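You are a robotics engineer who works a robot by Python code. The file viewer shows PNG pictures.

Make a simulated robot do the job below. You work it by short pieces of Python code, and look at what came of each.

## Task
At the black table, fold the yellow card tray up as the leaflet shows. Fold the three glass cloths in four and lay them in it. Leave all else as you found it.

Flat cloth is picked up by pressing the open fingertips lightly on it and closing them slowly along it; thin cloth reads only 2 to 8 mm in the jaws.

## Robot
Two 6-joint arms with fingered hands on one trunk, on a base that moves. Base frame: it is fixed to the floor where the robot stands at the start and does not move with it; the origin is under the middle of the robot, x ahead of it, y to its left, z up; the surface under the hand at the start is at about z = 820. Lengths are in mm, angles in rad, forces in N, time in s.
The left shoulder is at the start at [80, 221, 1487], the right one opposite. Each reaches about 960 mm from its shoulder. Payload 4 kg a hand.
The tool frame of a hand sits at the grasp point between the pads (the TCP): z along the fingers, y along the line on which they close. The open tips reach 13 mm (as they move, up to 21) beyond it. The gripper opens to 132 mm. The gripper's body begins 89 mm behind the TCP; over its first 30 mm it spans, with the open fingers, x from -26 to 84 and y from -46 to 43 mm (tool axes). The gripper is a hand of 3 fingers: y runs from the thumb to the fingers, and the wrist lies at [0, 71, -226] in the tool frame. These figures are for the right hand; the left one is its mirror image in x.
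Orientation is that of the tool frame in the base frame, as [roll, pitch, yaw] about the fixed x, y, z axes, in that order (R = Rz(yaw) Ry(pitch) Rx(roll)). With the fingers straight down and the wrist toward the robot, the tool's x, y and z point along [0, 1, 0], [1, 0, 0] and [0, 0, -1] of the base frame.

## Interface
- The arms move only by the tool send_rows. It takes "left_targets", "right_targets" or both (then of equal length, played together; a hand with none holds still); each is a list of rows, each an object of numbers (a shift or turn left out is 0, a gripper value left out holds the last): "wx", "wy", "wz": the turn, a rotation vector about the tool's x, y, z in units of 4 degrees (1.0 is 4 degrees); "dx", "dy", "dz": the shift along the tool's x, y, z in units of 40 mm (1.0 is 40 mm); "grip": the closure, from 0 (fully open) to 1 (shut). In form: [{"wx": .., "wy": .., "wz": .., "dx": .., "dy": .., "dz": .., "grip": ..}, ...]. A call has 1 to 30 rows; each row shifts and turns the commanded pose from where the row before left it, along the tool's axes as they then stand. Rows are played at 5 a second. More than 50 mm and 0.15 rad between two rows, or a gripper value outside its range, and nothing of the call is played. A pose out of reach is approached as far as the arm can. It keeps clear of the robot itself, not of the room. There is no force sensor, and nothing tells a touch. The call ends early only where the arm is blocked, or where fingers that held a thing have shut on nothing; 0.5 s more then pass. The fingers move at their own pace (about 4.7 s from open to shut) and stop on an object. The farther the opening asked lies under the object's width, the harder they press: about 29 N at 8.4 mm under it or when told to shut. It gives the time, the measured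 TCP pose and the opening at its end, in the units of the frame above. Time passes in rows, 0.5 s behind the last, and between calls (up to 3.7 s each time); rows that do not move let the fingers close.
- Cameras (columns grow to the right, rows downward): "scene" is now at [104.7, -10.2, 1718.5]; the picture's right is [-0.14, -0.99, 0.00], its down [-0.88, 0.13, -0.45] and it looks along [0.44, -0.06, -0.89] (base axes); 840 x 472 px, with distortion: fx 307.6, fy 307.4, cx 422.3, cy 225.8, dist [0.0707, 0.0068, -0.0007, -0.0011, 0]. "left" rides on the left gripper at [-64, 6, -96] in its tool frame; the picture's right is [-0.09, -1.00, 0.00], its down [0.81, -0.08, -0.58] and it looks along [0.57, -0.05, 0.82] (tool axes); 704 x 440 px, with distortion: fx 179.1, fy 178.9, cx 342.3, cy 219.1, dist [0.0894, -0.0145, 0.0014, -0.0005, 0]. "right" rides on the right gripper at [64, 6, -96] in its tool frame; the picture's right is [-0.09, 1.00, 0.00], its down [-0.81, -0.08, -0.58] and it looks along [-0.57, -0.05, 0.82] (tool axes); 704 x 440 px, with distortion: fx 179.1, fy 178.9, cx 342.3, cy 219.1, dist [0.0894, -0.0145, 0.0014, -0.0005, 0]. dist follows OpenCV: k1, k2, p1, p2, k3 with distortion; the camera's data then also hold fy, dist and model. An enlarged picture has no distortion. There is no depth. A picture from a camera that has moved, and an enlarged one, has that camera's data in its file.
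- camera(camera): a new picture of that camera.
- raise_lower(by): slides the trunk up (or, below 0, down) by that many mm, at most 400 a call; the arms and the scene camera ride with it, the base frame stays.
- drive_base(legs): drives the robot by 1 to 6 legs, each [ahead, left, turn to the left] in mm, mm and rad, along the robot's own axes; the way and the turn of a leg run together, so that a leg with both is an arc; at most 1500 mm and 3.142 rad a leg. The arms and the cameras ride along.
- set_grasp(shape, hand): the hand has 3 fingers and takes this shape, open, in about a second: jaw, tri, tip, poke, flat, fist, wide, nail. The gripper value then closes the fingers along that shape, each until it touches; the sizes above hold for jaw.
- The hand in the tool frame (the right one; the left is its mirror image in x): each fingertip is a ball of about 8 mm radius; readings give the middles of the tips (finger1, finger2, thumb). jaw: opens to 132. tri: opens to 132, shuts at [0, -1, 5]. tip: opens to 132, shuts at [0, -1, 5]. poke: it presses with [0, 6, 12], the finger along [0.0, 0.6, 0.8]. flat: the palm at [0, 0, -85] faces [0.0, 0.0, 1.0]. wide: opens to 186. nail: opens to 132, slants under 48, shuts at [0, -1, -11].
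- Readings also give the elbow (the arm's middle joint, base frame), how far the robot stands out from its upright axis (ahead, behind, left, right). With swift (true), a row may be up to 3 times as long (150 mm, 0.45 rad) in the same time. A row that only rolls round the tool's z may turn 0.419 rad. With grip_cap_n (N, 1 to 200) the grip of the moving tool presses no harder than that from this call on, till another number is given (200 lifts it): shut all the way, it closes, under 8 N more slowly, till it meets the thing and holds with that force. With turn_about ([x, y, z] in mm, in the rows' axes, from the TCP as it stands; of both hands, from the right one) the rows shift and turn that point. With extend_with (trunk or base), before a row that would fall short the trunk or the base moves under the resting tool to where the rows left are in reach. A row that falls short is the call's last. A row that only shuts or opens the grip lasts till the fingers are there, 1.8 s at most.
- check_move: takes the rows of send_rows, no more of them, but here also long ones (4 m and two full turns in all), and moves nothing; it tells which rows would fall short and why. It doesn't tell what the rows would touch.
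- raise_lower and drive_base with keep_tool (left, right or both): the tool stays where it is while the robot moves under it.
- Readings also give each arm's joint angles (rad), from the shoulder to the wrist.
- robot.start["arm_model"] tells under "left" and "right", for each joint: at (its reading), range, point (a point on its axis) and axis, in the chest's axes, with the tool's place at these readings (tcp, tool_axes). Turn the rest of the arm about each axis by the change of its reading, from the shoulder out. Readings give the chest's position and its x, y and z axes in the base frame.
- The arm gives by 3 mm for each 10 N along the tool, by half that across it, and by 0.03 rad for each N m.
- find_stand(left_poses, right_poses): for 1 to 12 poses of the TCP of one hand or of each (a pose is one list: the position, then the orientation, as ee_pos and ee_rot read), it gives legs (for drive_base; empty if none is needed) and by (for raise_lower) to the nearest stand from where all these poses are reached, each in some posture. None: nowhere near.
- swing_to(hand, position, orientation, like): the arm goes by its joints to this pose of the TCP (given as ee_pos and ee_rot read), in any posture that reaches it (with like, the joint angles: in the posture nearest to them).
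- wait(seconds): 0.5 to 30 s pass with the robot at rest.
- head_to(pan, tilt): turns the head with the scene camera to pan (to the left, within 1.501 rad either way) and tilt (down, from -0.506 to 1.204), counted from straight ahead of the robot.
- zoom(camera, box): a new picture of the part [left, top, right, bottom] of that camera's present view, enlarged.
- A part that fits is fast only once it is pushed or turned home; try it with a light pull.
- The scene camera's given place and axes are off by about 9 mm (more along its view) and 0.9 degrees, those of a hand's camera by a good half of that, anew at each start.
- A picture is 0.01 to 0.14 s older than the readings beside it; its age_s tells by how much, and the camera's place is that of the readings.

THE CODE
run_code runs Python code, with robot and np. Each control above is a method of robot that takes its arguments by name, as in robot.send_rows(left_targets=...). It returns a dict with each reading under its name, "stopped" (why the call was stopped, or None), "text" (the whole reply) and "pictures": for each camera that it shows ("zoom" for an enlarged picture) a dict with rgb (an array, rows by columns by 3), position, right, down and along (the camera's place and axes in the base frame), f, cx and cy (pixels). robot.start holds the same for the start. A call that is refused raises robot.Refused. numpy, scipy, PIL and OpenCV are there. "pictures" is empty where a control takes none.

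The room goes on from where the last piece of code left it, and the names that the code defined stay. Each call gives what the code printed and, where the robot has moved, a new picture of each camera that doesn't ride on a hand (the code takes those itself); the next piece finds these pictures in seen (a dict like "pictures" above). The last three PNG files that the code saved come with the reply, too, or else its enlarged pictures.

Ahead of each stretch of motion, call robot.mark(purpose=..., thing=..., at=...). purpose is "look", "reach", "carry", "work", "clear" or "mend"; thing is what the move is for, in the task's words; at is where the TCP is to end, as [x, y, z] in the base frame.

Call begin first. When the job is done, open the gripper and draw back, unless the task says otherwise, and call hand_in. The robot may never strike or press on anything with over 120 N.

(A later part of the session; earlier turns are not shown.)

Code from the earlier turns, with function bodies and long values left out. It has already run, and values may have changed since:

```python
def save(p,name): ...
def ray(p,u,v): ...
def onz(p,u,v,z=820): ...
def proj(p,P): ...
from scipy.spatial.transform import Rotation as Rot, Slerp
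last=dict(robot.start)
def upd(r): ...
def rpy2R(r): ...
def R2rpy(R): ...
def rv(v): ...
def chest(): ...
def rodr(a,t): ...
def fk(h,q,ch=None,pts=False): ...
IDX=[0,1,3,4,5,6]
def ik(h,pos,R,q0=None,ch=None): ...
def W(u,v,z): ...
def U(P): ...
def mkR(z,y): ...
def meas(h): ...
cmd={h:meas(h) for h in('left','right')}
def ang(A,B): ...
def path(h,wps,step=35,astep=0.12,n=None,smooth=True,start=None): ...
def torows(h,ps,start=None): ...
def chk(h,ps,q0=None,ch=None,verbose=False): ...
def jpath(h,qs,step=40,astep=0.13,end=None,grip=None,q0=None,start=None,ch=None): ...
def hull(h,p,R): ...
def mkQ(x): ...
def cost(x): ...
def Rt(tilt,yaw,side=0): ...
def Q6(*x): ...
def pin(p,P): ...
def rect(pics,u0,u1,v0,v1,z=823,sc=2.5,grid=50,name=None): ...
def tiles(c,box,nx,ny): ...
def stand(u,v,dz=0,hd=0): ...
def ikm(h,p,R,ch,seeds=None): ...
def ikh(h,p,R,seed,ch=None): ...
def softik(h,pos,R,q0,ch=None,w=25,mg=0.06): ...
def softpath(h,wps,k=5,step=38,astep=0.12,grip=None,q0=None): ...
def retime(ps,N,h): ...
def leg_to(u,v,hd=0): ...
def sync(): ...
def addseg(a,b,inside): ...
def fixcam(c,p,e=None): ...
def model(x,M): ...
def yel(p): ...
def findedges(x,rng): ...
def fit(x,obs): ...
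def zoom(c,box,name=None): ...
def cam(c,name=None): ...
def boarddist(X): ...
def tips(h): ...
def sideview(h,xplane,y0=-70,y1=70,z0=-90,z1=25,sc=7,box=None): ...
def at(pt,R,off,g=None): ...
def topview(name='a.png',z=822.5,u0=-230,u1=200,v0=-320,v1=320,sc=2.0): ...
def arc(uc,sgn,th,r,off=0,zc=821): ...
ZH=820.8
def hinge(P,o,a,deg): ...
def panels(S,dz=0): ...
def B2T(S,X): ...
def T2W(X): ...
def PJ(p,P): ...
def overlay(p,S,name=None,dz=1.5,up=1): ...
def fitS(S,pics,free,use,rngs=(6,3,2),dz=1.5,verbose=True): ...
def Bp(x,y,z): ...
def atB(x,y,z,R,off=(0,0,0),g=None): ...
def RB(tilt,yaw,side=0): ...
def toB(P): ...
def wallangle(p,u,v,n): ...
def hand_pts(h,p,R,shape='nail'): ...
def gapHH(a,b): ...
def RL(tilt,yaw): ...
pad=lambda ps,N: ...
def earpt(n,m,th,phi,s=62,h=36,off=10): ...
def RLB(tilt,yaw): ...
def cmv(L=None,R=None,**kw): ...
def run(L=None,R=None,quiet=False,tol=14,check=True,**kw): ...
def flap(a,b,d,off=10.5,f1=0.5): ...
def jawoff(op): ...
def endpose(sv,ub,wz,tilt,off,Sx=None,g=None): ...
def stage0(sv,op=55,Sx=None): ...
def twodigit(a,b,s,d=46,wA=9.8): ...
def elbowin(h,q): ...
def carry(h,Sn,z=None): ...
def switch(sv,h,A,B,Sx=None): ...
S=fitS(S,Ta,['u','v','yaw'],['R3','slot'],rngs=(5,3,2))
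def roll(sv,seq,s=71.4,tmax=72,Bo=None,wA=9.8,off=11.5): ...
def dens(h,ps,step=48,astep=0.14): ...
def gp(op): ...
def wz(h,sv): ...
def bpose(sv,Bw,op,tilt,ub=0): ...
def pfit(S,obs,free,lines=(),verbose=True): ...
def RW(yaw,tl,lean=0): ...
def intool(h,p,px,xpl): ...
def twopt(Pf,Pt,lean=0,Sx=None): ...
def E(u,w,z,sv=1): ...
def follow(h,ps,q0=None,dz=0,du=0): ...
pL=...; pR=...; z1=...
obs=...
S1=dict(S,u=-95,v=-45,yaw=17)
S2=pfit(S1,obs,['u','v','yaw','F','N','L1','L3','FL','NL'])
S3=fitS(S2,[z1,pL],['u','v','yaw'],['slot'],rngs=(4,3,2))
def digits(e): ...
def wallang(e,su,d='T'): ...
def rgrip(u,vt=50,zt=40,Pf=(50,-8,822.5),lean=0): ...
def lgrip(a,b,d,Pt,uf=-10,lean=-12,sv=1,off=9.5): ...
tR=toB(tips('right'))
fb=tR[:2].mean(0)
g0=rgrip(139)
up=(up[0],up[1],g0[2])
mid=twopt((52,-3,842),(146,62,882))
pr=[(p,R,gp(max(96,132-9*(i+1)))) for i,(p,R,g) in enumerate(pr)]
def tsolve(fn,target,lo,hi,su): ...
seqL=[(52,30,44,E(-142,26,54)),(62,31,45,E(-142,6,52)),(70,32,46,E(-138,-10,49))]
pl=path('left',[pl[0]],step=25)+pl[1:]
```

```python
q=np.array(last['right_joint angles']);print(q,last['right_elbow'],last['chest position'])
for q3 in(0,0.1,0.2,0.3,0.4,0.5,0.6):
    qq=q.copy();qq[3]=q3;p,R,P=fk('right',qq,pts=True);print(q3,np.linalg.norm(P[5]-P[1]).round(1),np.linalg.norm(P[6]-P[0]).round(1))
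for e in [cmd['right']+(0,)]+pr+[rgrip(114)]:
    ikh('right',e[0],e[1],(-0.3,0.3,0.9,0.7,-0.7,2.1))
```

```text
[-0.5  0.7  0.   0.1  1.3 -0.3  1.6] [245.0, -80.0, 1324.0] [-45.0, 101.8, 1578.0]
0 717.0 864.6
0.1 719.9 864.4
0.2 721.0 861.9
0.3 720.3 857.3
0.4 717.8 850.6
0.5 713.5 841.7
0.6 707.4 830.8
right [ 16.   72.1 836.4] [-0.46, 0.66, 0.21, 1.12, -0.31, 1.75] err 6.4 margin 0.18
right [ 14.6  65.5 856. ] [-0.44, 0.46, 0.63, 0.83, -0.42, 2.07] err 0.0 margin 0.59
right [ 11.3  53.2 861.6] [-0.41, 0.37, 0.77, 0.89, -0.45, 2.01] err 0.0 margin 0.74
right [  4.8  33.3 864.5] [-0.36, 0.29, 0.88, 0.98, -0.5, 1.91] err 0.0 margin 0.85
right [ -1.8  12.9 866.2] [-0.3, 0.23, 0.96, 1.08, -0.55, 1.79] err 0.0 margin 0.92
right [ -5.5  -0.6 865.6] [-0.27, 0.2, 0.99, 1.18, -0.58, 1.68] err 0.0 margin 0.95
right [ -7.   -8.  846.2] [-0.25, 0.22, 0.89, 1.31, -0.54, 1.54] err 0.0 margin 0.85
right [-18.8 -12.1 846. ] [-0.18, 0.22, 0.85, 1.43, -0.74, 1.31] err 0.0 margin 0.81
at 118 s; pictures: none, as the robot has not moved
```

```python
q0=np.array(last['right_joint angles']);print(q0.tolist())
p_,R_=fk('right',q0);print(U(p_)-U(meas('right')[0]))
for tgt in [twopt((50,-5,862),(165,90,892)), twopt((56,10,872),(170,100,900)), twopt((50,-5,850),(170,80,880))]:
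    q1=ikh('right',tgt[0],tgt[1],(-0.3,0.3,0.9,0.7,-0.7,2.1))
    for t in np.linspace(0,1,9):
        p,R=fk('right',q0+(q1-q0)*t);p=p+(meas('right')[0]-p_)*(1-t);D=digits((p,R,0.0));print('  ',D['T'][0][0].round(0),D['F1'][0][0].round(0),D['F2'][0][0].round(0),wallang((p,R,0.0),1))
```

```text
[-0.466, 0.731, 0.0, 0.082, 1.297, -0.288, 1.562]
[-3.4  0.5  2.5]
right [ -1.2  15.3 881.4] [-0.31, 0.27, 0.99, 0.87, -0.69, 1.95] err 0.0 margin 0.96
   [200. 132. 843.] [ 70.  61. 831.] [ 83.  41. 831.] 60.0
   [204. 131. 846.] [ 75.  58. 829.] [ 88.  38. 829.] 60.0
   [205. 129. 851.] [ 78.  54. 829.] [ 91.  34. 829.] 60.0
   [203. 125. 856.] [ 78.  48. 831.] [ 92.  29. 831.] 60.0
   [199. 120. 862.] [ 75.  41. 834.] [ 90.  22. 834.] 60.0
   [193. 113. 868.] [ 70.  33. 839.] [ 85.  15. 839.] 60.0
   [184. 106. 875.] [ 63.  25. 845.] [ 78.   6. 845.] 60.0
   [174.  97. 883.] [ 54.  15. 853.] [ 69.  -4. 853.] 60.0
   [162.  88. 892.] [ 42.   4. 862.] [ 58. -14. 862.] 60.0
right [  1.4  30.4 890.8] [-0.35, 0.28, 1.01, 0.8, -0.67, 2.05] err 0.0 margin 0.95
   [200. 132. 843.] [ 70.  61. 831.] [ 83.  41. 831.] 60.0
   [205. 133. 848.] [ 76.  61. 831.] [ 89.  41. 830.] 60.0
   [206. 133. 853.] [ 79.  59. 832.] [ 93.  39. 831.] 60.0
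   [206. 132. 859.] [ 80.  55. 835.] [ 94.  36. 834.] 60.0
   [203. 128. 866.] [ 78.  51. 839.] [ 93.  31. 839.] 60.0
   [197. 123. 874.] [ 74.  44. 845.] [ 89.  25. 845.] 60.0
   [190. 117. 882.] [ 68.  37. 853.] [ 83.  18. 852.] 60.0
   [181. 109. 891.] [ 59.  29. 862.] [ 74.  10. 861.] 60.0
   [170. 100. 901.] [ 48.  19. 872.] [ 63.   0. 872.] 60.0
right [  3.   12.1 869.6] [-0.32, 0.28, 0.94, 0.88, -0.6, 1.97] err 0.0 margin 0.90
   [200. 132. 843.] [ 70.  61. 831.] [ 83.  41. 831.] 60.0
   [203. 129. 845.] [ 74.  57. 828.] [ 87.  37. 828.] 60.0
   [204. 125. 847.] [ 75.  52. 827.] [ 89.  32. 827.] 60.0
   [203. 119. 851.] [ 75.  46. 827.] [ 89.  27. 827.] 60.0
   [200. 113. 855.] [ 73.  39. 829.] [ 86.  20. 829.] 60.0
   [194. 106. 860.] [ 68.  32. 832.] [ 82.  12. 832.] 60.0
   [187.  98. 866.] [ 62.  23. 837.] [ 76.   4. 837.] 60.0
   [179.  89. 873.] [ 53.  14. 843.] [ 67.  -5. 843.] 60.0
   [169.  79. 880.] [ 43.   5. 850.] [ 57. -15. 850.] 60.0
at 118 s; pictures: none, as the robot has not moved
```

```python
best=[]
for uf in(30,40,50):
 for zf in(845,860,875):
  for dzt in(15,30,42):
   for vf in(-5,20,45):
    tgt=twopt((uf,vf,zf),(uf+108,vf+82,zf+dzt));q1,e=ik('right',tgt[0],tgt[1],Q6(-0.3,0.3,0.9,0.7,-0.7,2.1))
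    F=[]
    for t in np.linspace(0,1,9)[1:]:
        p,R=fk('right',q0+(q1-q0)*t);p=p+(meas('right')[0]-p_)*(1-t);D=digits((p,R,0.0));F.append(np.r_[D['F2'][0][0],wallang((p,R,0.0),1)])
    F=np.array(F);best.append((uf,vf,zf,dzt,F[:,0].max().round(1),F[:,2].min().round(1),F[:,3].max(),q1[3].round(2)))
best.sort(key=lambda b:(b[4]-b[5]))
for b in best[:12]: print([float(x) for x in b])
```

```text
[50.0, 45.0, 845.0, 15.0, 84.5, 828.1, 60.0, 0.82]
[40.0, 45.0, 860.0, 15.0, 85.7, 829.2, 60.0, 0.97]
[30.0, 45.0, 860.0, 15.0, 84.9, 828.1, 60.0, 1.02]
[30.0, 45.0, 875.0, 15.0, 86.8, 829.7, 60.0, 1.09]
[50.0, 45.0, 860.0, 15.0, 87.1, 830.0, 60.0, 0.91]
[40.0, 45.0, 845.0, 15.0, 84.0, 826.8, 60.0, 0.88]
[30.0, 20.0, 860.0, 15.0, 85.6, 827.8, 60.0, 1.03]
[40.0, 45.0, 875.0, 15.0, 88.3, 830.4, 60.0, 1.04]
[50.0, 20.0, 845.0, 15.0, 85.7, 827.8, 60.0, 0.84]
[30.0, 45.0, 845.0, 15.0, 83.4, 825.3, 61.0, 0.93]
[40.0, 20.0, 860.0, 15.0, 87.0, 828.9, 60.0, 0.98]
[40.0, 20.0, 845.0, 15.0, 84.7, 826.4, 60.0, 0.9]
at 118 s; pictures: none, as the robot has not moved
```

```python
tgt=twopt((50,42,860),(158,124,876));q1,e=ik('right',tgt[0],tgt[1],Q6(-0.3,0.3,0.9,0.7,-0.7,2.1))
robot.mark(purpose='reach',thing='far long wall of the yellow card tray',at=list(map(float,g0[0])))
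r=upd(robot.swing_to(hand='right',position=list(map(float,tgt[0])),orientation=list(map(float,Rot.from_matrix(tgt[1]).as_euler('xyz'))),like=list(map(float,q1))))
cmd['right']=tgt[:2]
print(r['stopped'],last['right_joint angles'],toB(tips('right')))
pL=cam('left')
S4=fitS(S,[pL],['u','v','yaw'],['slot'],rngs=(4,3,2));overlay(pL,S4,'a.png',up=1.5)
if abs(S4['u']-S['u'])+abs(S4['v']-S['v'])<4 and last['right_joint angles'][3]>0.5:
    mid=twopt((50,0,845),(147,66,879))
    pr=path('right',[(mid[0],mid[1]),g0[:2]],step=16,astep=0.08)
    pr=[(p,R,gp(max(97,132-8*(i+1)))) for i,(p,R,g) in enumerate(pr)]
    pr+= [pr[-1]]
    for e in pr:
        D=digits(e);print(D['T'][0][0].round(0),D['F1'][0][0].round(0),D['F2'][0][0].round(0),wallang(e,1))
    pl=[lgrip(*s) for s in seqL]
    pl0=dens('left',path('left',[lgrip(47,28,44,E(-146,30,54))],step=25))
    run(L=pl0,R=pr)
    print(toB(tips('right')),toB(tips('left')))
    pL=cam('left');overlay(pL,S,'a.png',up=1.5);pR=cam('right');overlay(pR,S,'b.png',up=1.5)
```

```text
None [-0.442, 0.295, 0.0, 0.97, 0.646, -0.614, 2.234] [[ 52.6  29.1 860.1]
 [ 37.9  48.7 860.1]
 [162.9 128.5 878.1]]
numpy/_core/fromnumeric.py:3860: RuntimeWarning: Mean of empty slice.
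  return _methods._mean(a, axis=axis, dtype=dtype,
numpy/_core/_methods.py:144: RuntimeWarning: invalid value encountered in scalar divide
  ret = ret.dtype.type(ret / rcount)
fit n 0 med nan {'u': -89.9, 'v': -53.9, 'yaw': 16.9}
[158. 106. 880.] [ 40.  33. 856.] [ 54.  14. 856.] 60.0
[154.  87. 880.] [ 41.  22. 852.] [ 55.   2. 852.] 60.0
[149.  71. 880.] [ 43.  13. 847.] [ 57.  -7. 847.] 60.0
[143.  58. 875.] [ 44.   7. 839.] [ 58. -13. 839.] 60.0
[139.  50. 861.] [ 43.   2. 822.] [ 56. -18. 822.] 64.5
[139.  50. 861.] [ 43.   2. 822.] [ 56. -18. 822.] 64.5
left t 123.0 at [-223.4  117.6  897.7] err [0.9 0.3 0.4] ang 0.005 w 131.3
right t 123.0 at [ -6.4  -6.2 854.5] err [0.6 1.8 8.3] ang 0.031 w 97.0
[[ 57.6 -16.  832.1]
 [ 42.7   3.5 832.4]
 [141.4  52.1 869.6]] [[  -5.7  215.   913.3]
 [ -12.9  237.4  907.9]
 [-145.6  178.   875.9]]
at 123 s; pictures: scene, a.png, b.png
```

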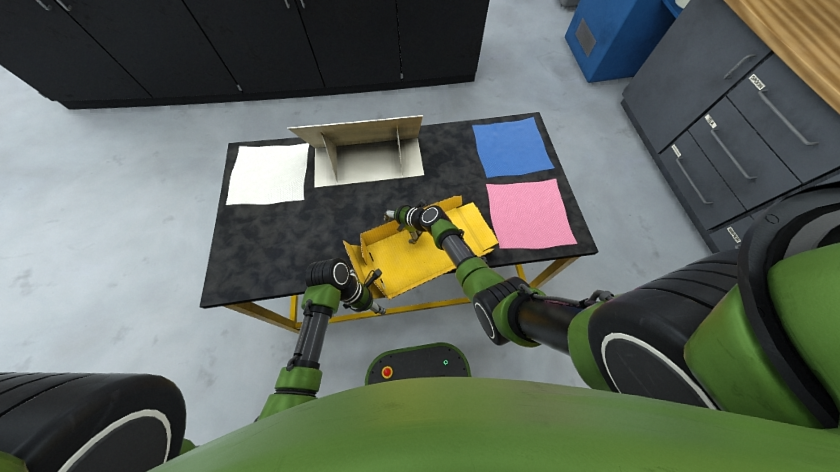

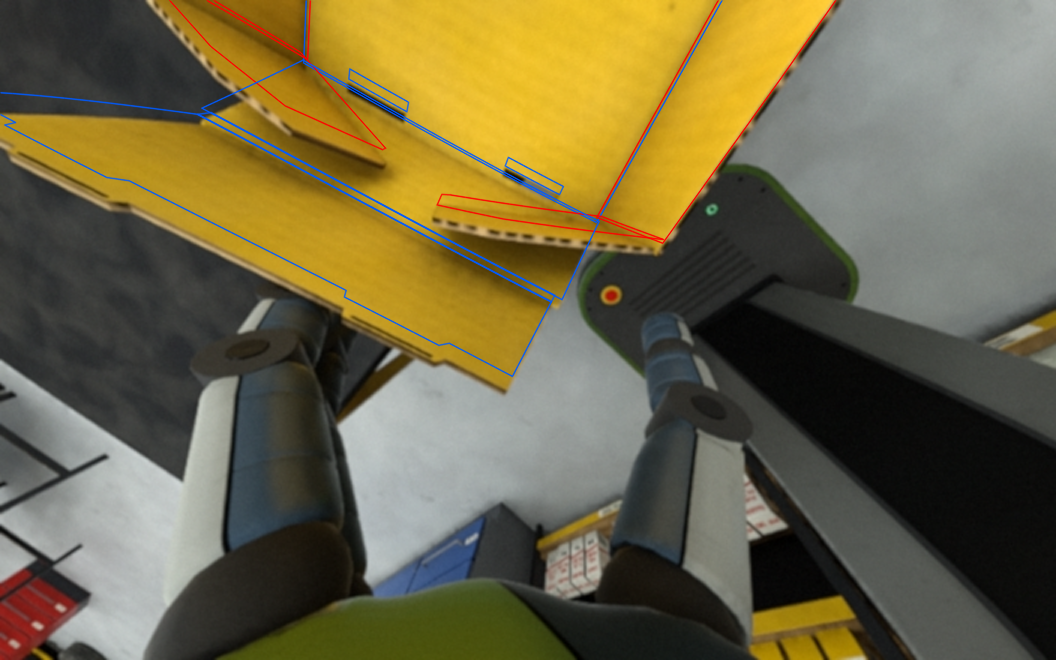

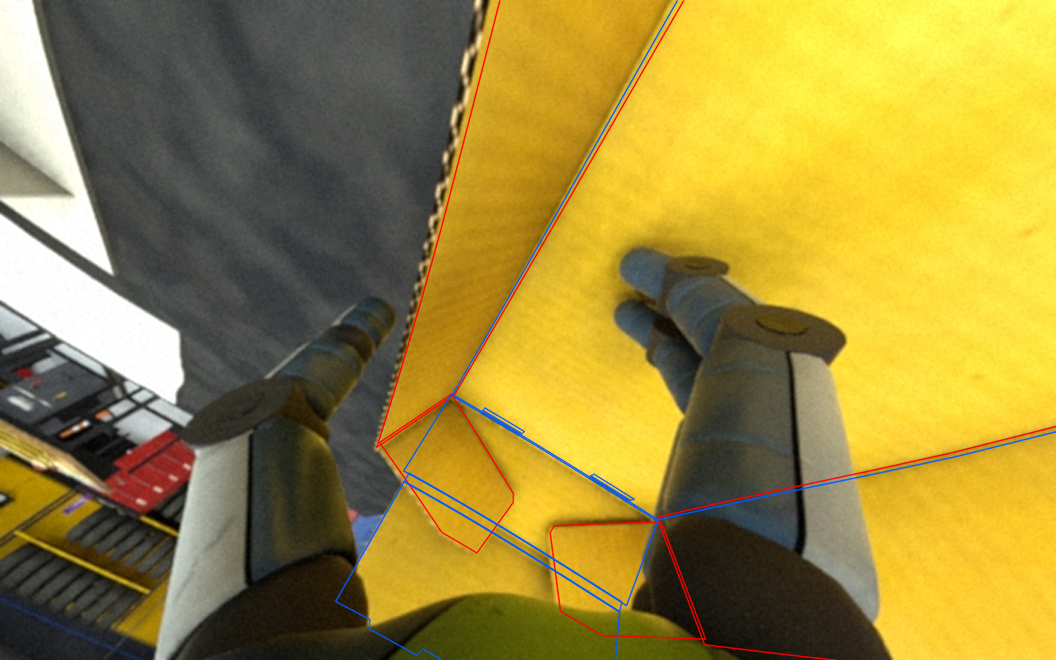

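```python
z1=zoom('scene',[325,185,515,310])
S1=dict(S,u=S['u']-2,v=S['v']+6)
S4=fitS(S1,[z1],['u','v','yaw'],['R1','R2','R3','slot'],rngs=(6,3,2))
S5=fitS(S4,[z1,pL],['u','v','yaw'],['R1','R2','R3','slot'],rngs=(3,2))
S5['F']=66
overlay(z1,S5,'a.png');overlay(pL,S5,'b.png',up=1.5);overlay(pR,S5,'c.png',up=1.5)
```

```text
fit n 50 med 0.54 {'u': -89.5, 'v': -48.3, 'yaw': 17.5}
fit n 62 med 0.48 {'u': -89.4, 'v': -48.2, 'yaw': 17.4}
at 123 s; pictures: a.png, b.png, c.png
```

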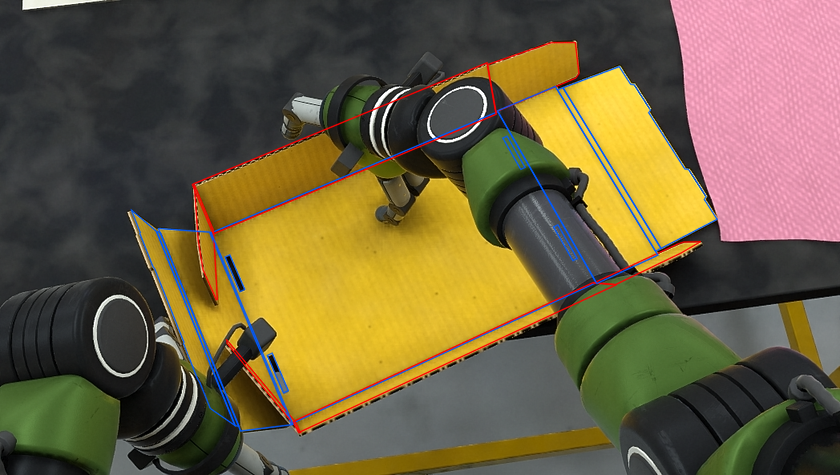

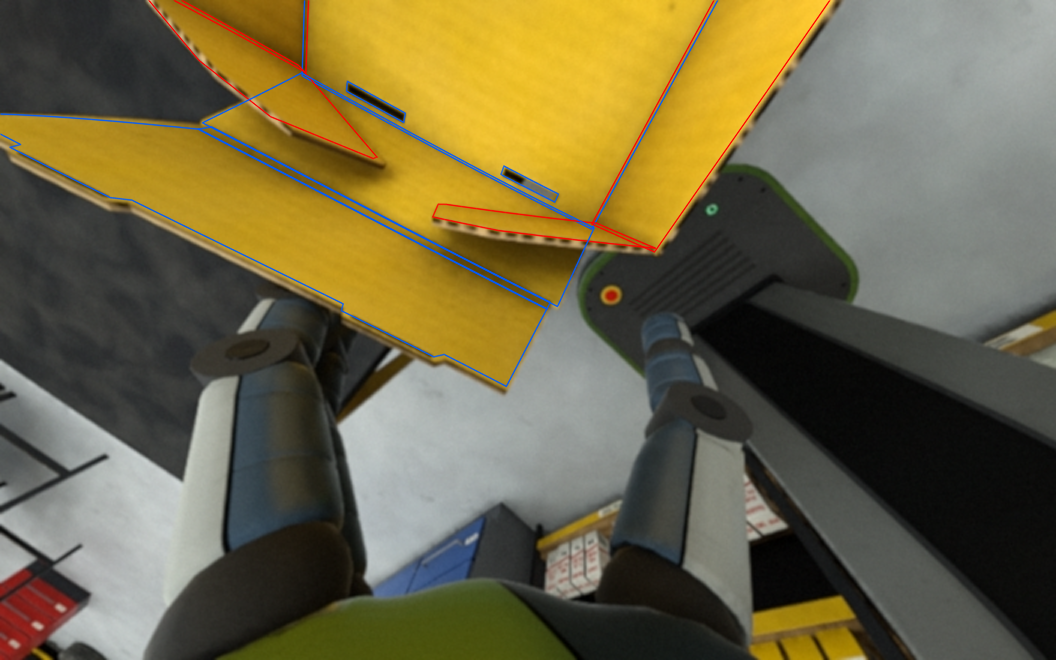

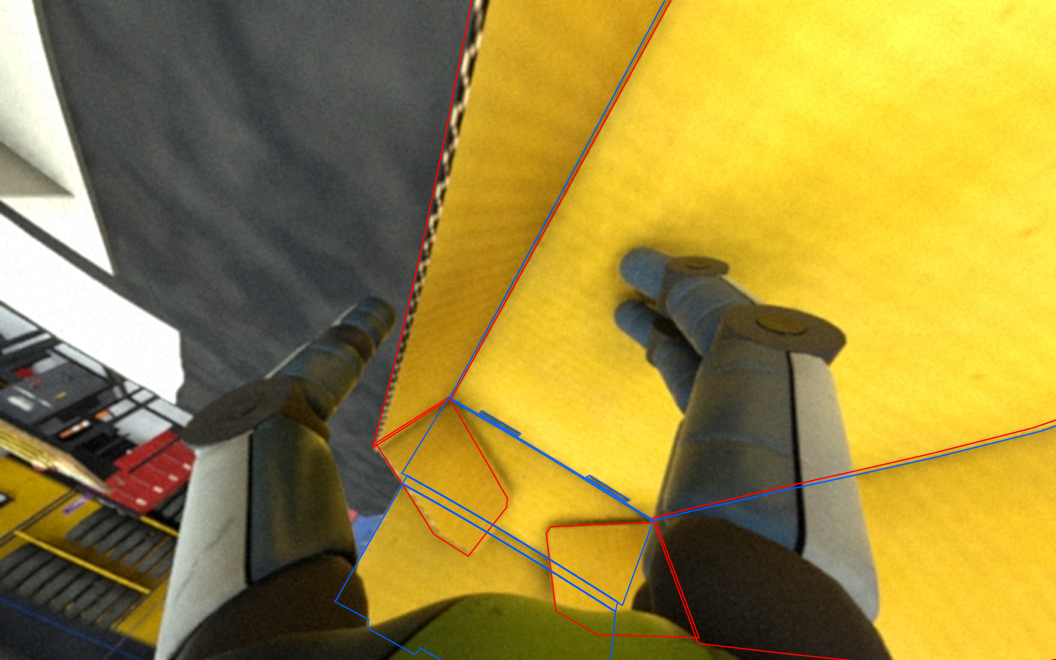

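```python
S.update(S5)
fR=toB(U(cmd['right'][0]+cmd['right'][1]@jawoff(97)[1]))[0];tRr=toB(U(cmd['right'][0]+cmd['right'][1]@jawoff(97)[0]))[0];print(fR,tRr)
def rgrip(u,zt=39): return twopt(tuple(fR),(u,tRr[1],ZH+zt))
seqL=[(55,30,44,E(-144,20,53)),(63,31,45,E(-142,3,51)),(70,32,46,E(-137,-12,49)),(75,33,46,E(-130,-18,47)),(78,34,46,E(-123,-18,46)),(80,35,46,E(-117,-18,46)),(82,35,46,E(-111,-18,46)),(82,35,46,E(-107,-18,46))]
pl=[lgrip(*s) for s in seqL];pl+=[pl[-1]]
pr=[(cmd['right'][0],cmd['right'][1],None)]*4+[rgrip(u) for u in(131,125,119,114)];pr+=[pr[-1]]
print([round(132*(1-e[2])) for e in pl],[wallang(e,-1) for e in pl],[round(132*(1-e[2])) for e in pr[4:]],[wallang(e,1) for e in pr[4:]])
print(len(dens('left',pl)))
robot.mark(purpose='work',thing='long walls and left end wall of the yellow card tray',at=list(map(float,pl[-1][0])))
run(L=dens('left',pl),R=pr)
print(toB(tips('right')),toB(tips('left')))
S.update(F=87,N=86,L1=82,L2=17,L3=17,FL=88,NL=88)
z1=zoom('scene',[325,185,515,310]);pL=cam('left');pR=cam('right')
overlay(z1,S,'a.png');overlay(pL,S,'b.png',up=1.5);overlay(pR,S,'c.png',up=1.5)
```

```text
[ 47.5 -13.9 822.4] [137.4  43.4 861.4]
[131, 132, 132, 126, 119, 113, 107, 104, 104] [np.float64(60.0), np.float64(60.0), np.float64(60.0), np.float64(65.5), np.float64(71.0), np.float64(77.25), np.float64(84.25), np.float64(89.25), np.float64(89.25)] [91, 87, 83, 79, 79] [np.float64(73.25), np.float64(78.75), np.float64(83.75), np.float64(88.0), np.float64(88.0)]
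9
left t 125.5 at [-188.2   70.4  903.7] err [ 2.2  0.5 -0.5] ang 0.007 w 74.4
right t 125.5 at [-14.1  -9.9 852.4] err [3.9 2.1 6.9] ang 0.008 w 77.7
[[ 63.9 -18.6 830.8]
 [ 48.2  -0.5 831.9]
 [122.1  47.6 870.4]] [[-17.9 140.5 925.8]
 [-22.4 162.6 920.2]
 [-95.2 132.3 873.7]]
at 126 s; pictures: scene, a.png, b.png, c.png
```

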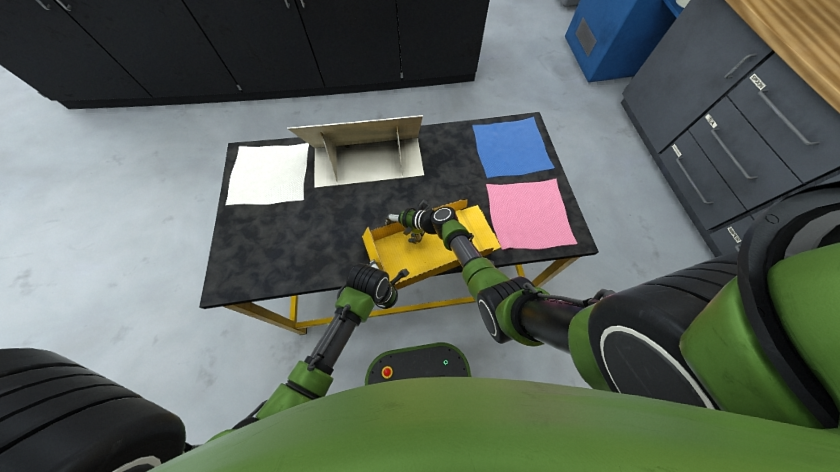

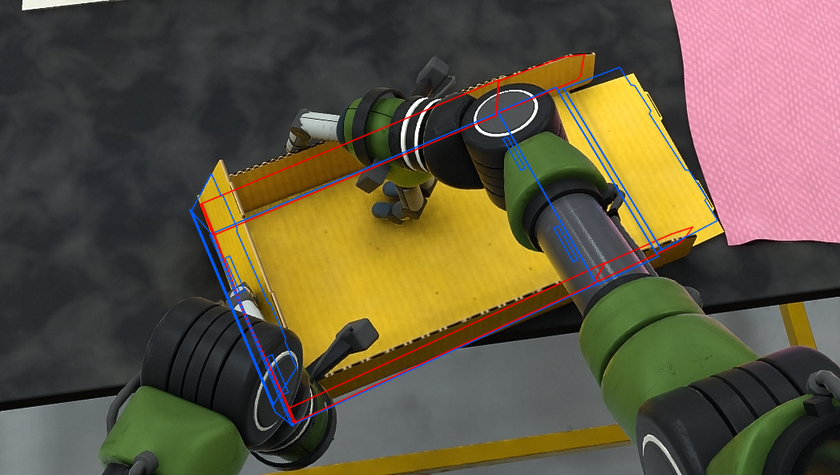

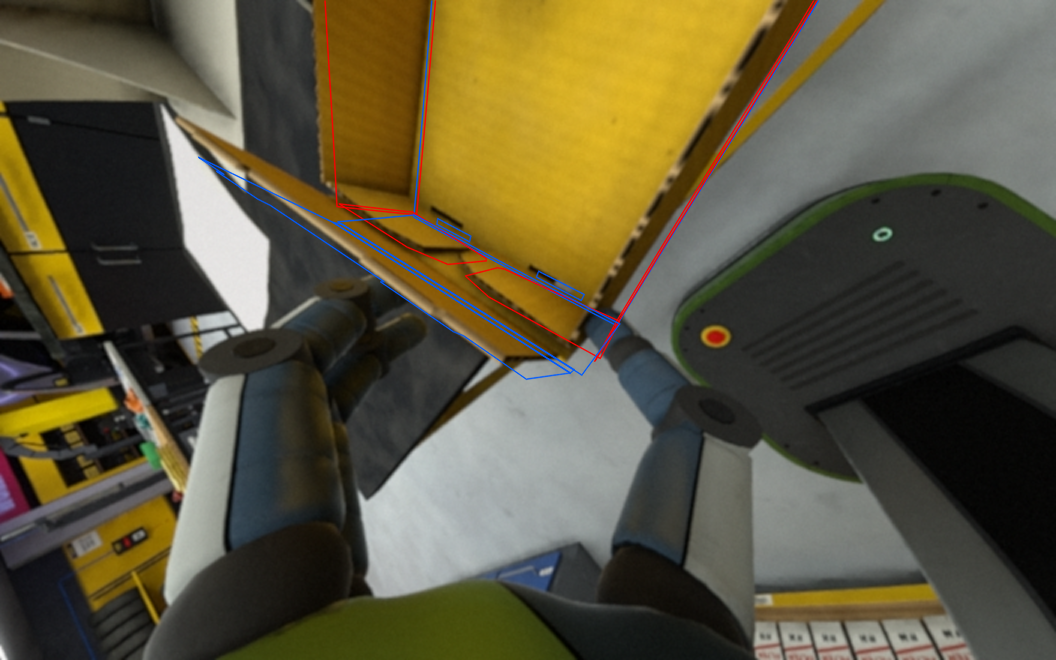

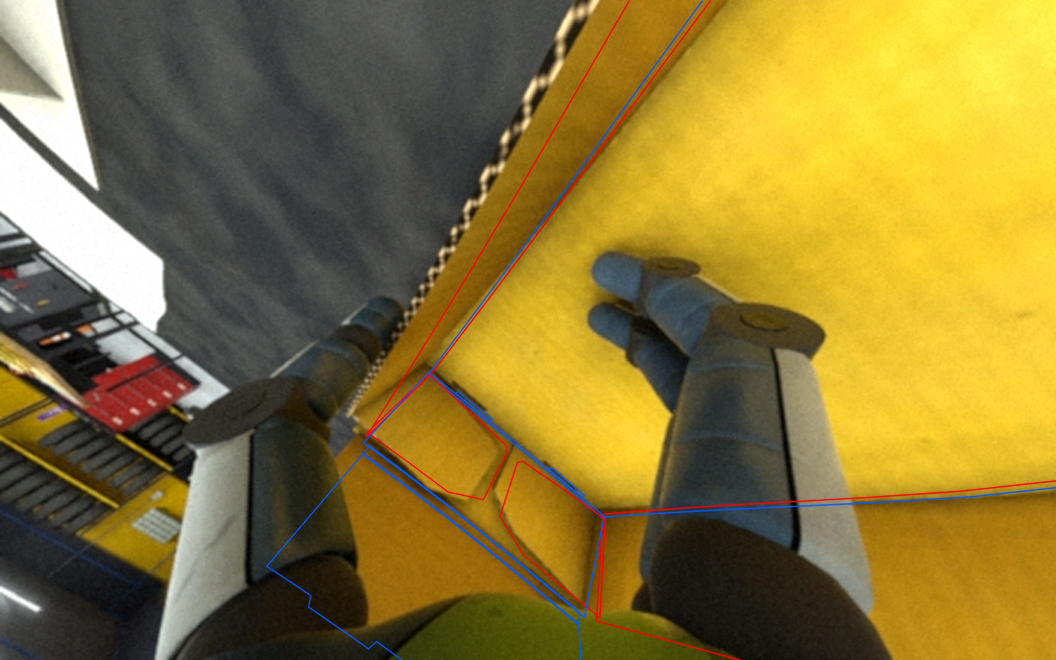

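```python
print(last['text'][:900])
S1=dict(S,u=S['u']+4,v=S['v']-9,yaw=S['yaw']-2)
S4=fitS(S1,[z1],['u','v','yaw'],['R1','R2','R3'],rngs=(8,4,2))
S5=fitS(S4,[z1,pL],['u','v','yaw'],['R1','R2','R3','slot'],rngs=(6,3,2))
obs=[(z1,'FR',3,1.5,(594,53)),(z1,'NR',3,0,(695,236)),(z1,'L3',1,-1.5,(219,160)),(pL,'F',1,0,(325/1.5,184/1.5)),(pL,'L3',1,0,(178/1.5,120/1.5)),(pL,'L3',10,0,(503/1.5,356/1.5)),(pL,'L1',2,0,(566/1.5,359/1.5)),(pL,'N',1,0,(578/1.5,333/1.5)),(pR,'F',1,0,(350/1.5,414/1.5))]
S6=pfit(S5,obs,['F','N','L1','L3'])
overlay(z1,S6,'a.png');overlay(pL,S6,'b.png',up=1.5);overlay(pR,S6,'c.png',up=1.5)
```

```text
time_s: 125.5
left_ee_pos: [340.7, 66.1, 903.7]
left_ee_rot: [2.554, 0.169, 1.735]
left_gripper_width: 74.4
left_shape: jaw
left_fingertips: [[-11.5, 44.7, 5.2], [11.7, 42.6, 5.9], [-0.2, -48.2, 4.5]]
left_joint angles: [-0.574, -0.281, 0.0, 1.731, 0.187, -1.368, 0.969]
left_elbow: [46.0, 343.0, 1207.0]
right_ee_pos: [486.1, -58.9, 852.4]
right_ee_rot: [-2.733, 0.0, -0.839]
right_gripper_width: 77.7
right_shape: jaw
right_fingertips: [[12.2, 41.5, 5.6], [-11.8, 41.3, 4.5], [-0.5, -54.2, 3.9]]
right_joint angles: [-0.197, 0.192, 0.0, 0.922, 1.375, -0.717, 1.391]
right_elbow: [81.0, -141.0, 1217.0]
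left joints allow a turn about the tool's z of: [4.363, -1.396]
right joints allow a turn about the tool's z of: [0.524, -5.236]
trunk travel left (down, up): [-830.0, 10.0]
robot x, y, heading: [-43.8, 100.5, -0.268]
stands out: [610.0, 290.0, 330.0, 300.0]
chest position: [-44.4, 102.3, 1577.2
fit n 31 med 0.17 {'u': -85.4, 'v': -51.5, 'yaw': 14.4}
fit n 44 med 0.29 {'u': -84.8, 'v': -51.2, 'yaw': 14.3}
{'F': 85.1, 'N': 88.2, 'L1': 83.7, 'L3': 16.6}
[ 2.6  3.8  1.   0.1 -0.9 -2.1 -2.1 -1.6 -0.2 -0.7 -2.1 -0.9 -3.7  1.1
 -4.3  7.1 -1.3  2.3]
at 126 s; pictures: a.png, b.png, c.png
```

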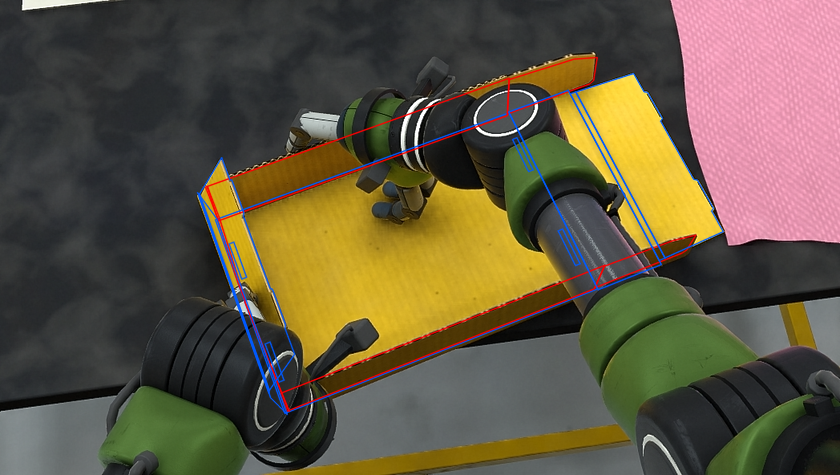

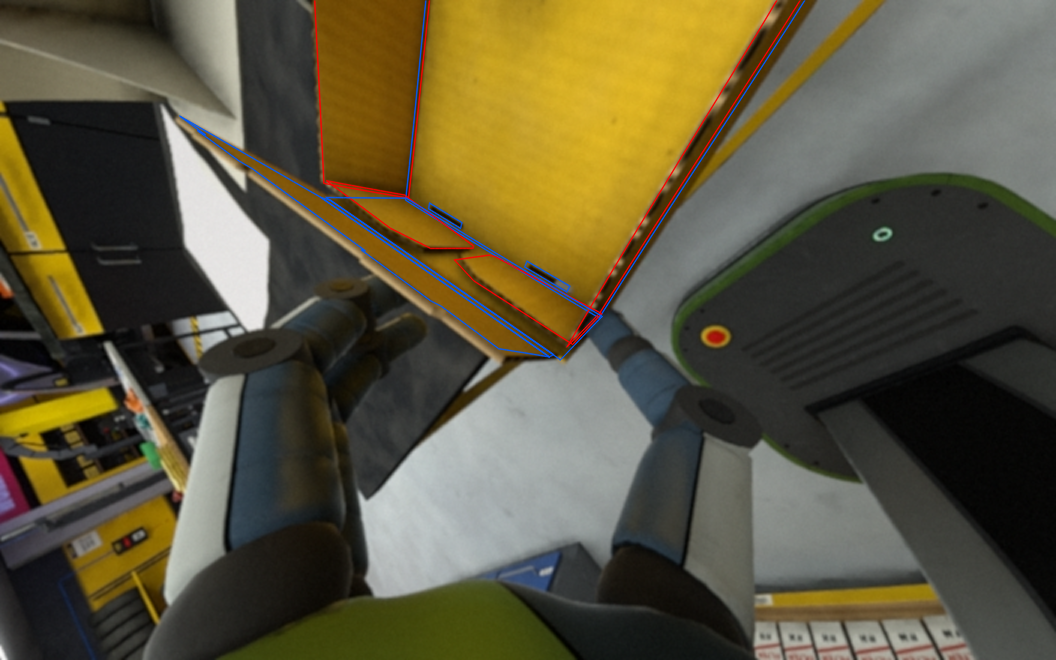

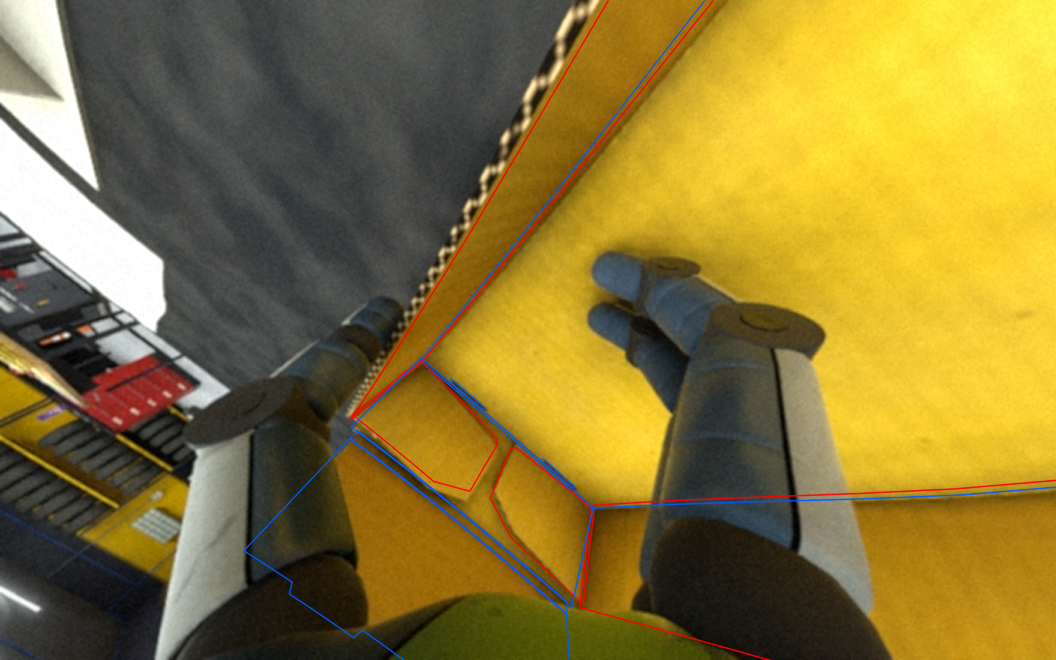

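```python
S.update(S6)
print(toB(tips('left')),toB(tips('right')))
pm,Rm=meas('left');print('model near angle',wallang((pm,Rm,gp(76)),-1),'far',wallang(meas('right')+(gp(85),),1))
tl=toB(tips('left'));DIST=np.linalg.norm(tl[:2].mean(0)-tl[2]);print(DIST)
TGT=wallang((pm,Rm,gp(76)),-1)
def lg2(a,b,d,wt=-17,zt=48,lean=-12):
    ut=-106.;uf=-30.
    for k in range(5):
        e=lgrip(a,b,d,E(ut,wt,zt),uf=uf,lean=lean)
        uf+=(DIST-(132*(1-e[2])+16.4))*1.1
        ut+=(TGT-wallang(e,-1))*0.9
    return e
seq=[(88,38,42),(90,46,43),(90,57,44),(90,68,44),(90,78,44),(90,86,44),(90,91,44)]
pl=[lg2(*s) for s in seq]
for e in pl:
    D=digits(e);print(round(132*(1-e[2])),wallang(e,-1),D['T'][0][0].round(0),D['F1'][0][0].round(0),D['F2'][0][0].round(0),'gap %.0f'%gapHH(hand_pts('right',*meas('right'),'jaw'),hand_pts('left',e[0],e[1],'jaw')))
pl=dens('left',[(p,R,None) for p,R,g in pl],astep=0.1);print(len(pl),cmv(pl,None))
```

```text
[[ -29.4  143.3  925.8]
 [ -35.1  165.2  920.2]
 [-106.2  130.9  873.7]] [[ 61.1 -10.9 830.8]
 [ 44.4   6.3 831.9]
 [115.5  58.3 870.4]]
model near angle 91.75 far 86.75
91.85649133294831
75 91.75 [-105.  131.  869.] [-35. 131. 930.] [-36. 155. 926.] gap 95
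75 91.75 [-105.  131.  869.] [-33. 121. 927.] [-31. 145. 923.] gap 82
75 91.75 [-105.  131.  869.] [-31. 113. 922.] [-26. 136. 917.] gap 71
75 91.75 [-105.  131.  869.] [-29. 105. 915.] [-22. 128. 911.] gap 62
75 91.75 [-105.  131.  869.] [-31.  93. 910.] [-21. 114. 905.] gap 50
75 91.75 [-105.  131.  869.] [-34.  84. 906.] [-22. 104. 901.] gap 44
75 91.75 [-105.  131.  869.] [-35.  81. 902.] [-22. 101. 897.] gap 43
13 (True, 'every row is in reach')
at 126 s; pictures: scene
```

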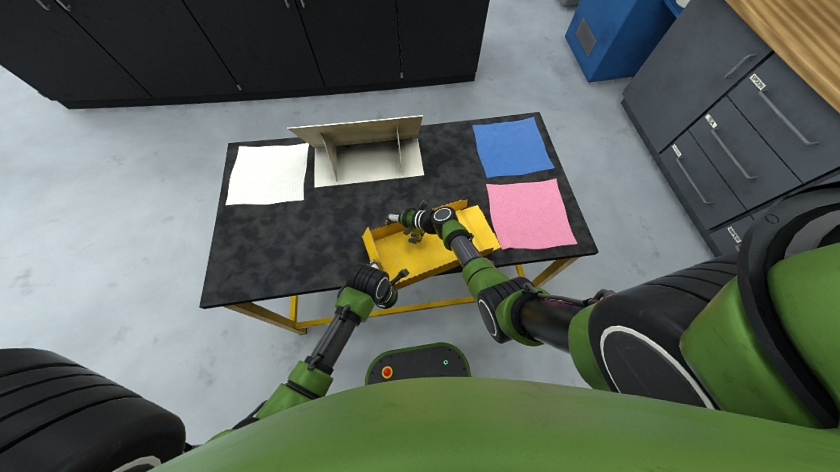

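```python
TGT=89.5
pl=[lg2(*s,zt=50) for s in seq]
pl=path('left',[(p,R,None) for p,R,g in pl],step=12,astep=0.1)
print(len(pl))
robot.mark(purpose='work',thing='left inner wall of the yellow card tray',at=list(map(float,pl[-1][0])))
run(L=pl)
print(toB(tips('right')),toB(tips('left')),last['right_gripper_width'])
S.update(L1=90,L2=45,L3=45,FL=90,NL=90)
z1=zoom('scene',[325,185,515,310]);pL=cam('left');pR=cam('right')
overlay(z1,S,'a.png');overlay(pL,S,'b.png',up=1.5);overlay(pR,S,'c.png',up=1.5)
```

```text
10
left t 128.3 at [-176.8   42.9  891.6] err [2.1 2.1 1.6] ang 0.011 w 77.9
[[ 57.7 -15.7 832. ]
 [ 41.3   2.  831.5]
 [113.2  55.3 870.6]] [[ -31.5   82.3  904.4]
 [ -18.8  101.4  900.5]
 [-107.1  134.   872. ]] 78.8
at 128 s; pictures: scene, a.png, b.png, c.png
```

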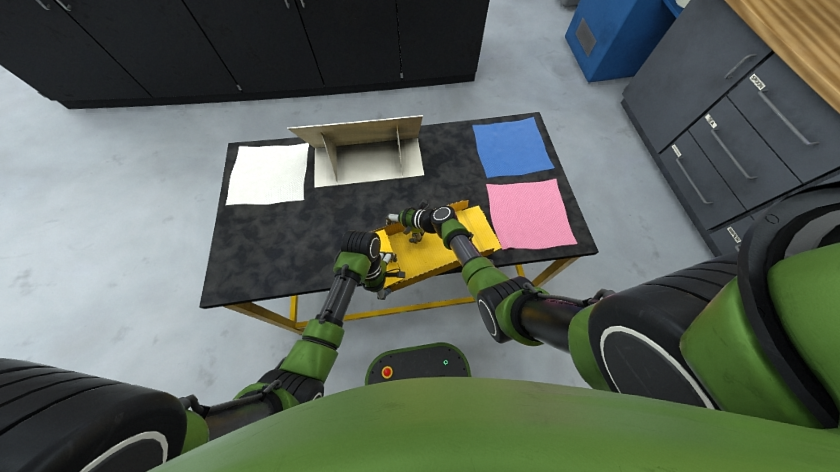

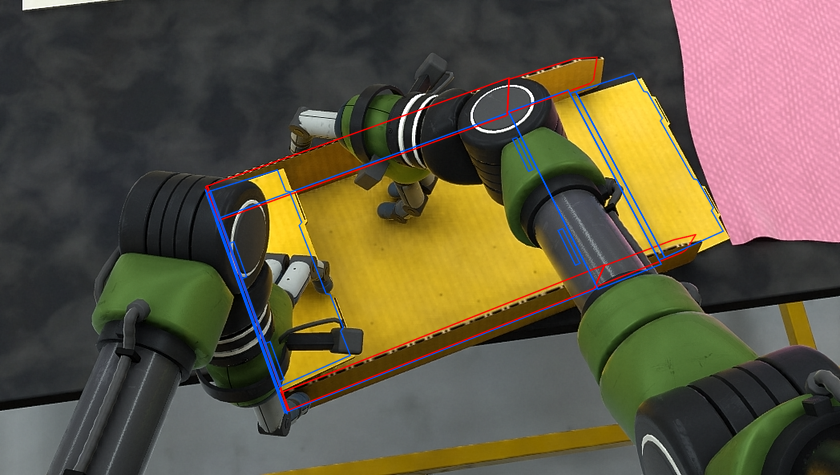

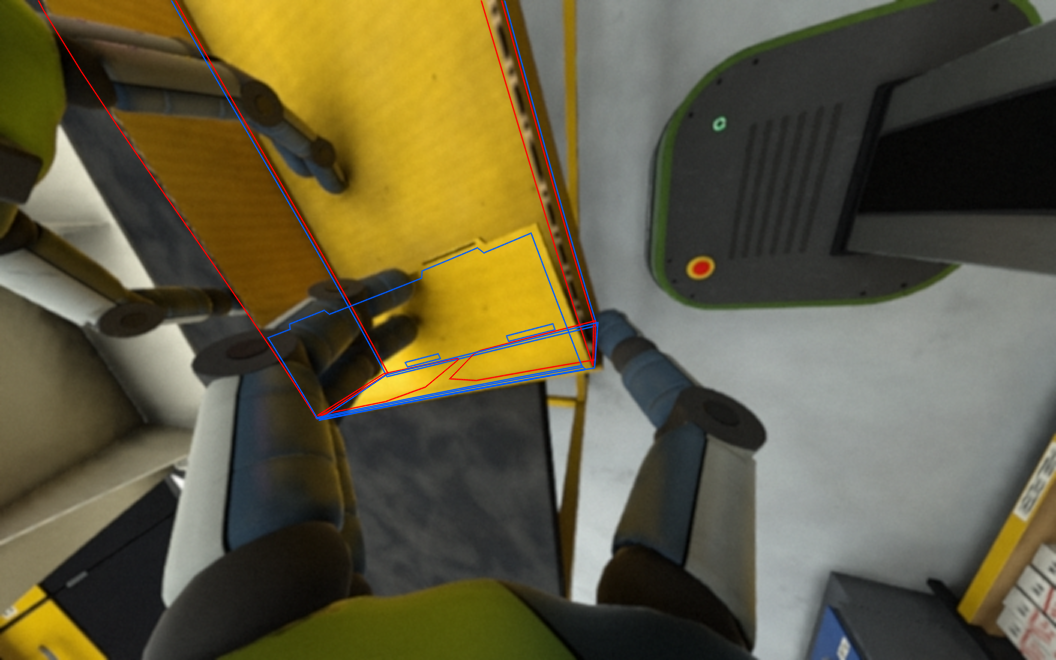

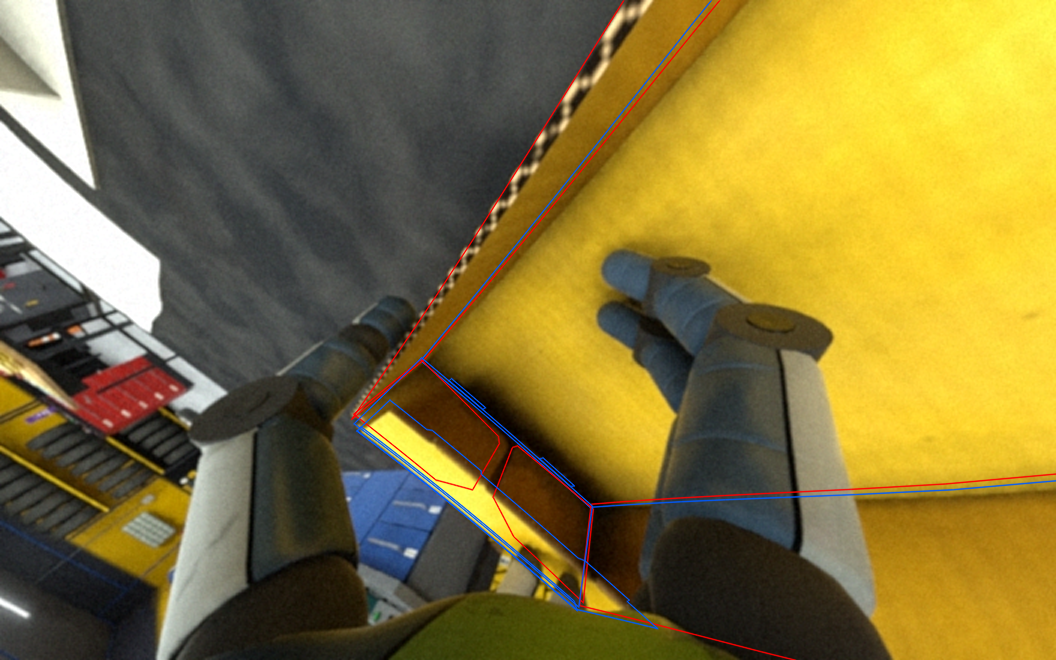

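```python
S1=dict(S,u=S['u']-2,v=S['v']-4)
S4=fitS(S1,[z1],['u','v','yaw'],['R1','R2','R3'],rngs=(6,3,2))
obs=[(z1,'FR',3,1.5,(602,58)),(z1,'NR',3,0,(700,242)),(z1,'L3',1,-1.5,(283,169)),(pL,'L3',10,-1.5,(536/1.5,224/1.5)),(pL,'L1',2,-1.5,(598/1.5,372/1.5)),(pR,'L3',1,-1.5,(390/1.5,411/1.5)),(pR,'F',1,0,(353/1.5,416/1.5)),(z1,'R3',1,1.5,(641,79)),(z1,'R3',10,1.5,(730,238))]
S6=pfit(S4,obs,['u','v','yaw','F','N','L1','L3'])
overlay(z1,S6,'a.png');overlay(pL,S6,'b.png',up=1.5);overlay(pR,S6,'c.png',up=1.5)
```

```text
fit n 31 med 0.17 {'u': -87.4, 'v': -55.5, 'yaw': 13.4}
{'u': -88.9, 'v': -54.9, 'yaw': 13.5, 'F': 82.9, 'N': 90.1, 'L1': 90.3, 'L3': 42.7}
[ 1.2  2.7  0.8 -0.4 -0.8 -0.1 -0.4  0.1  1.6 -1.5  0.1 -0.2 -0.8 -0.4
 -0.5 -0.4 -1.3  0.3]
at 128 s; pictures: a.png, b.png, c.png
```

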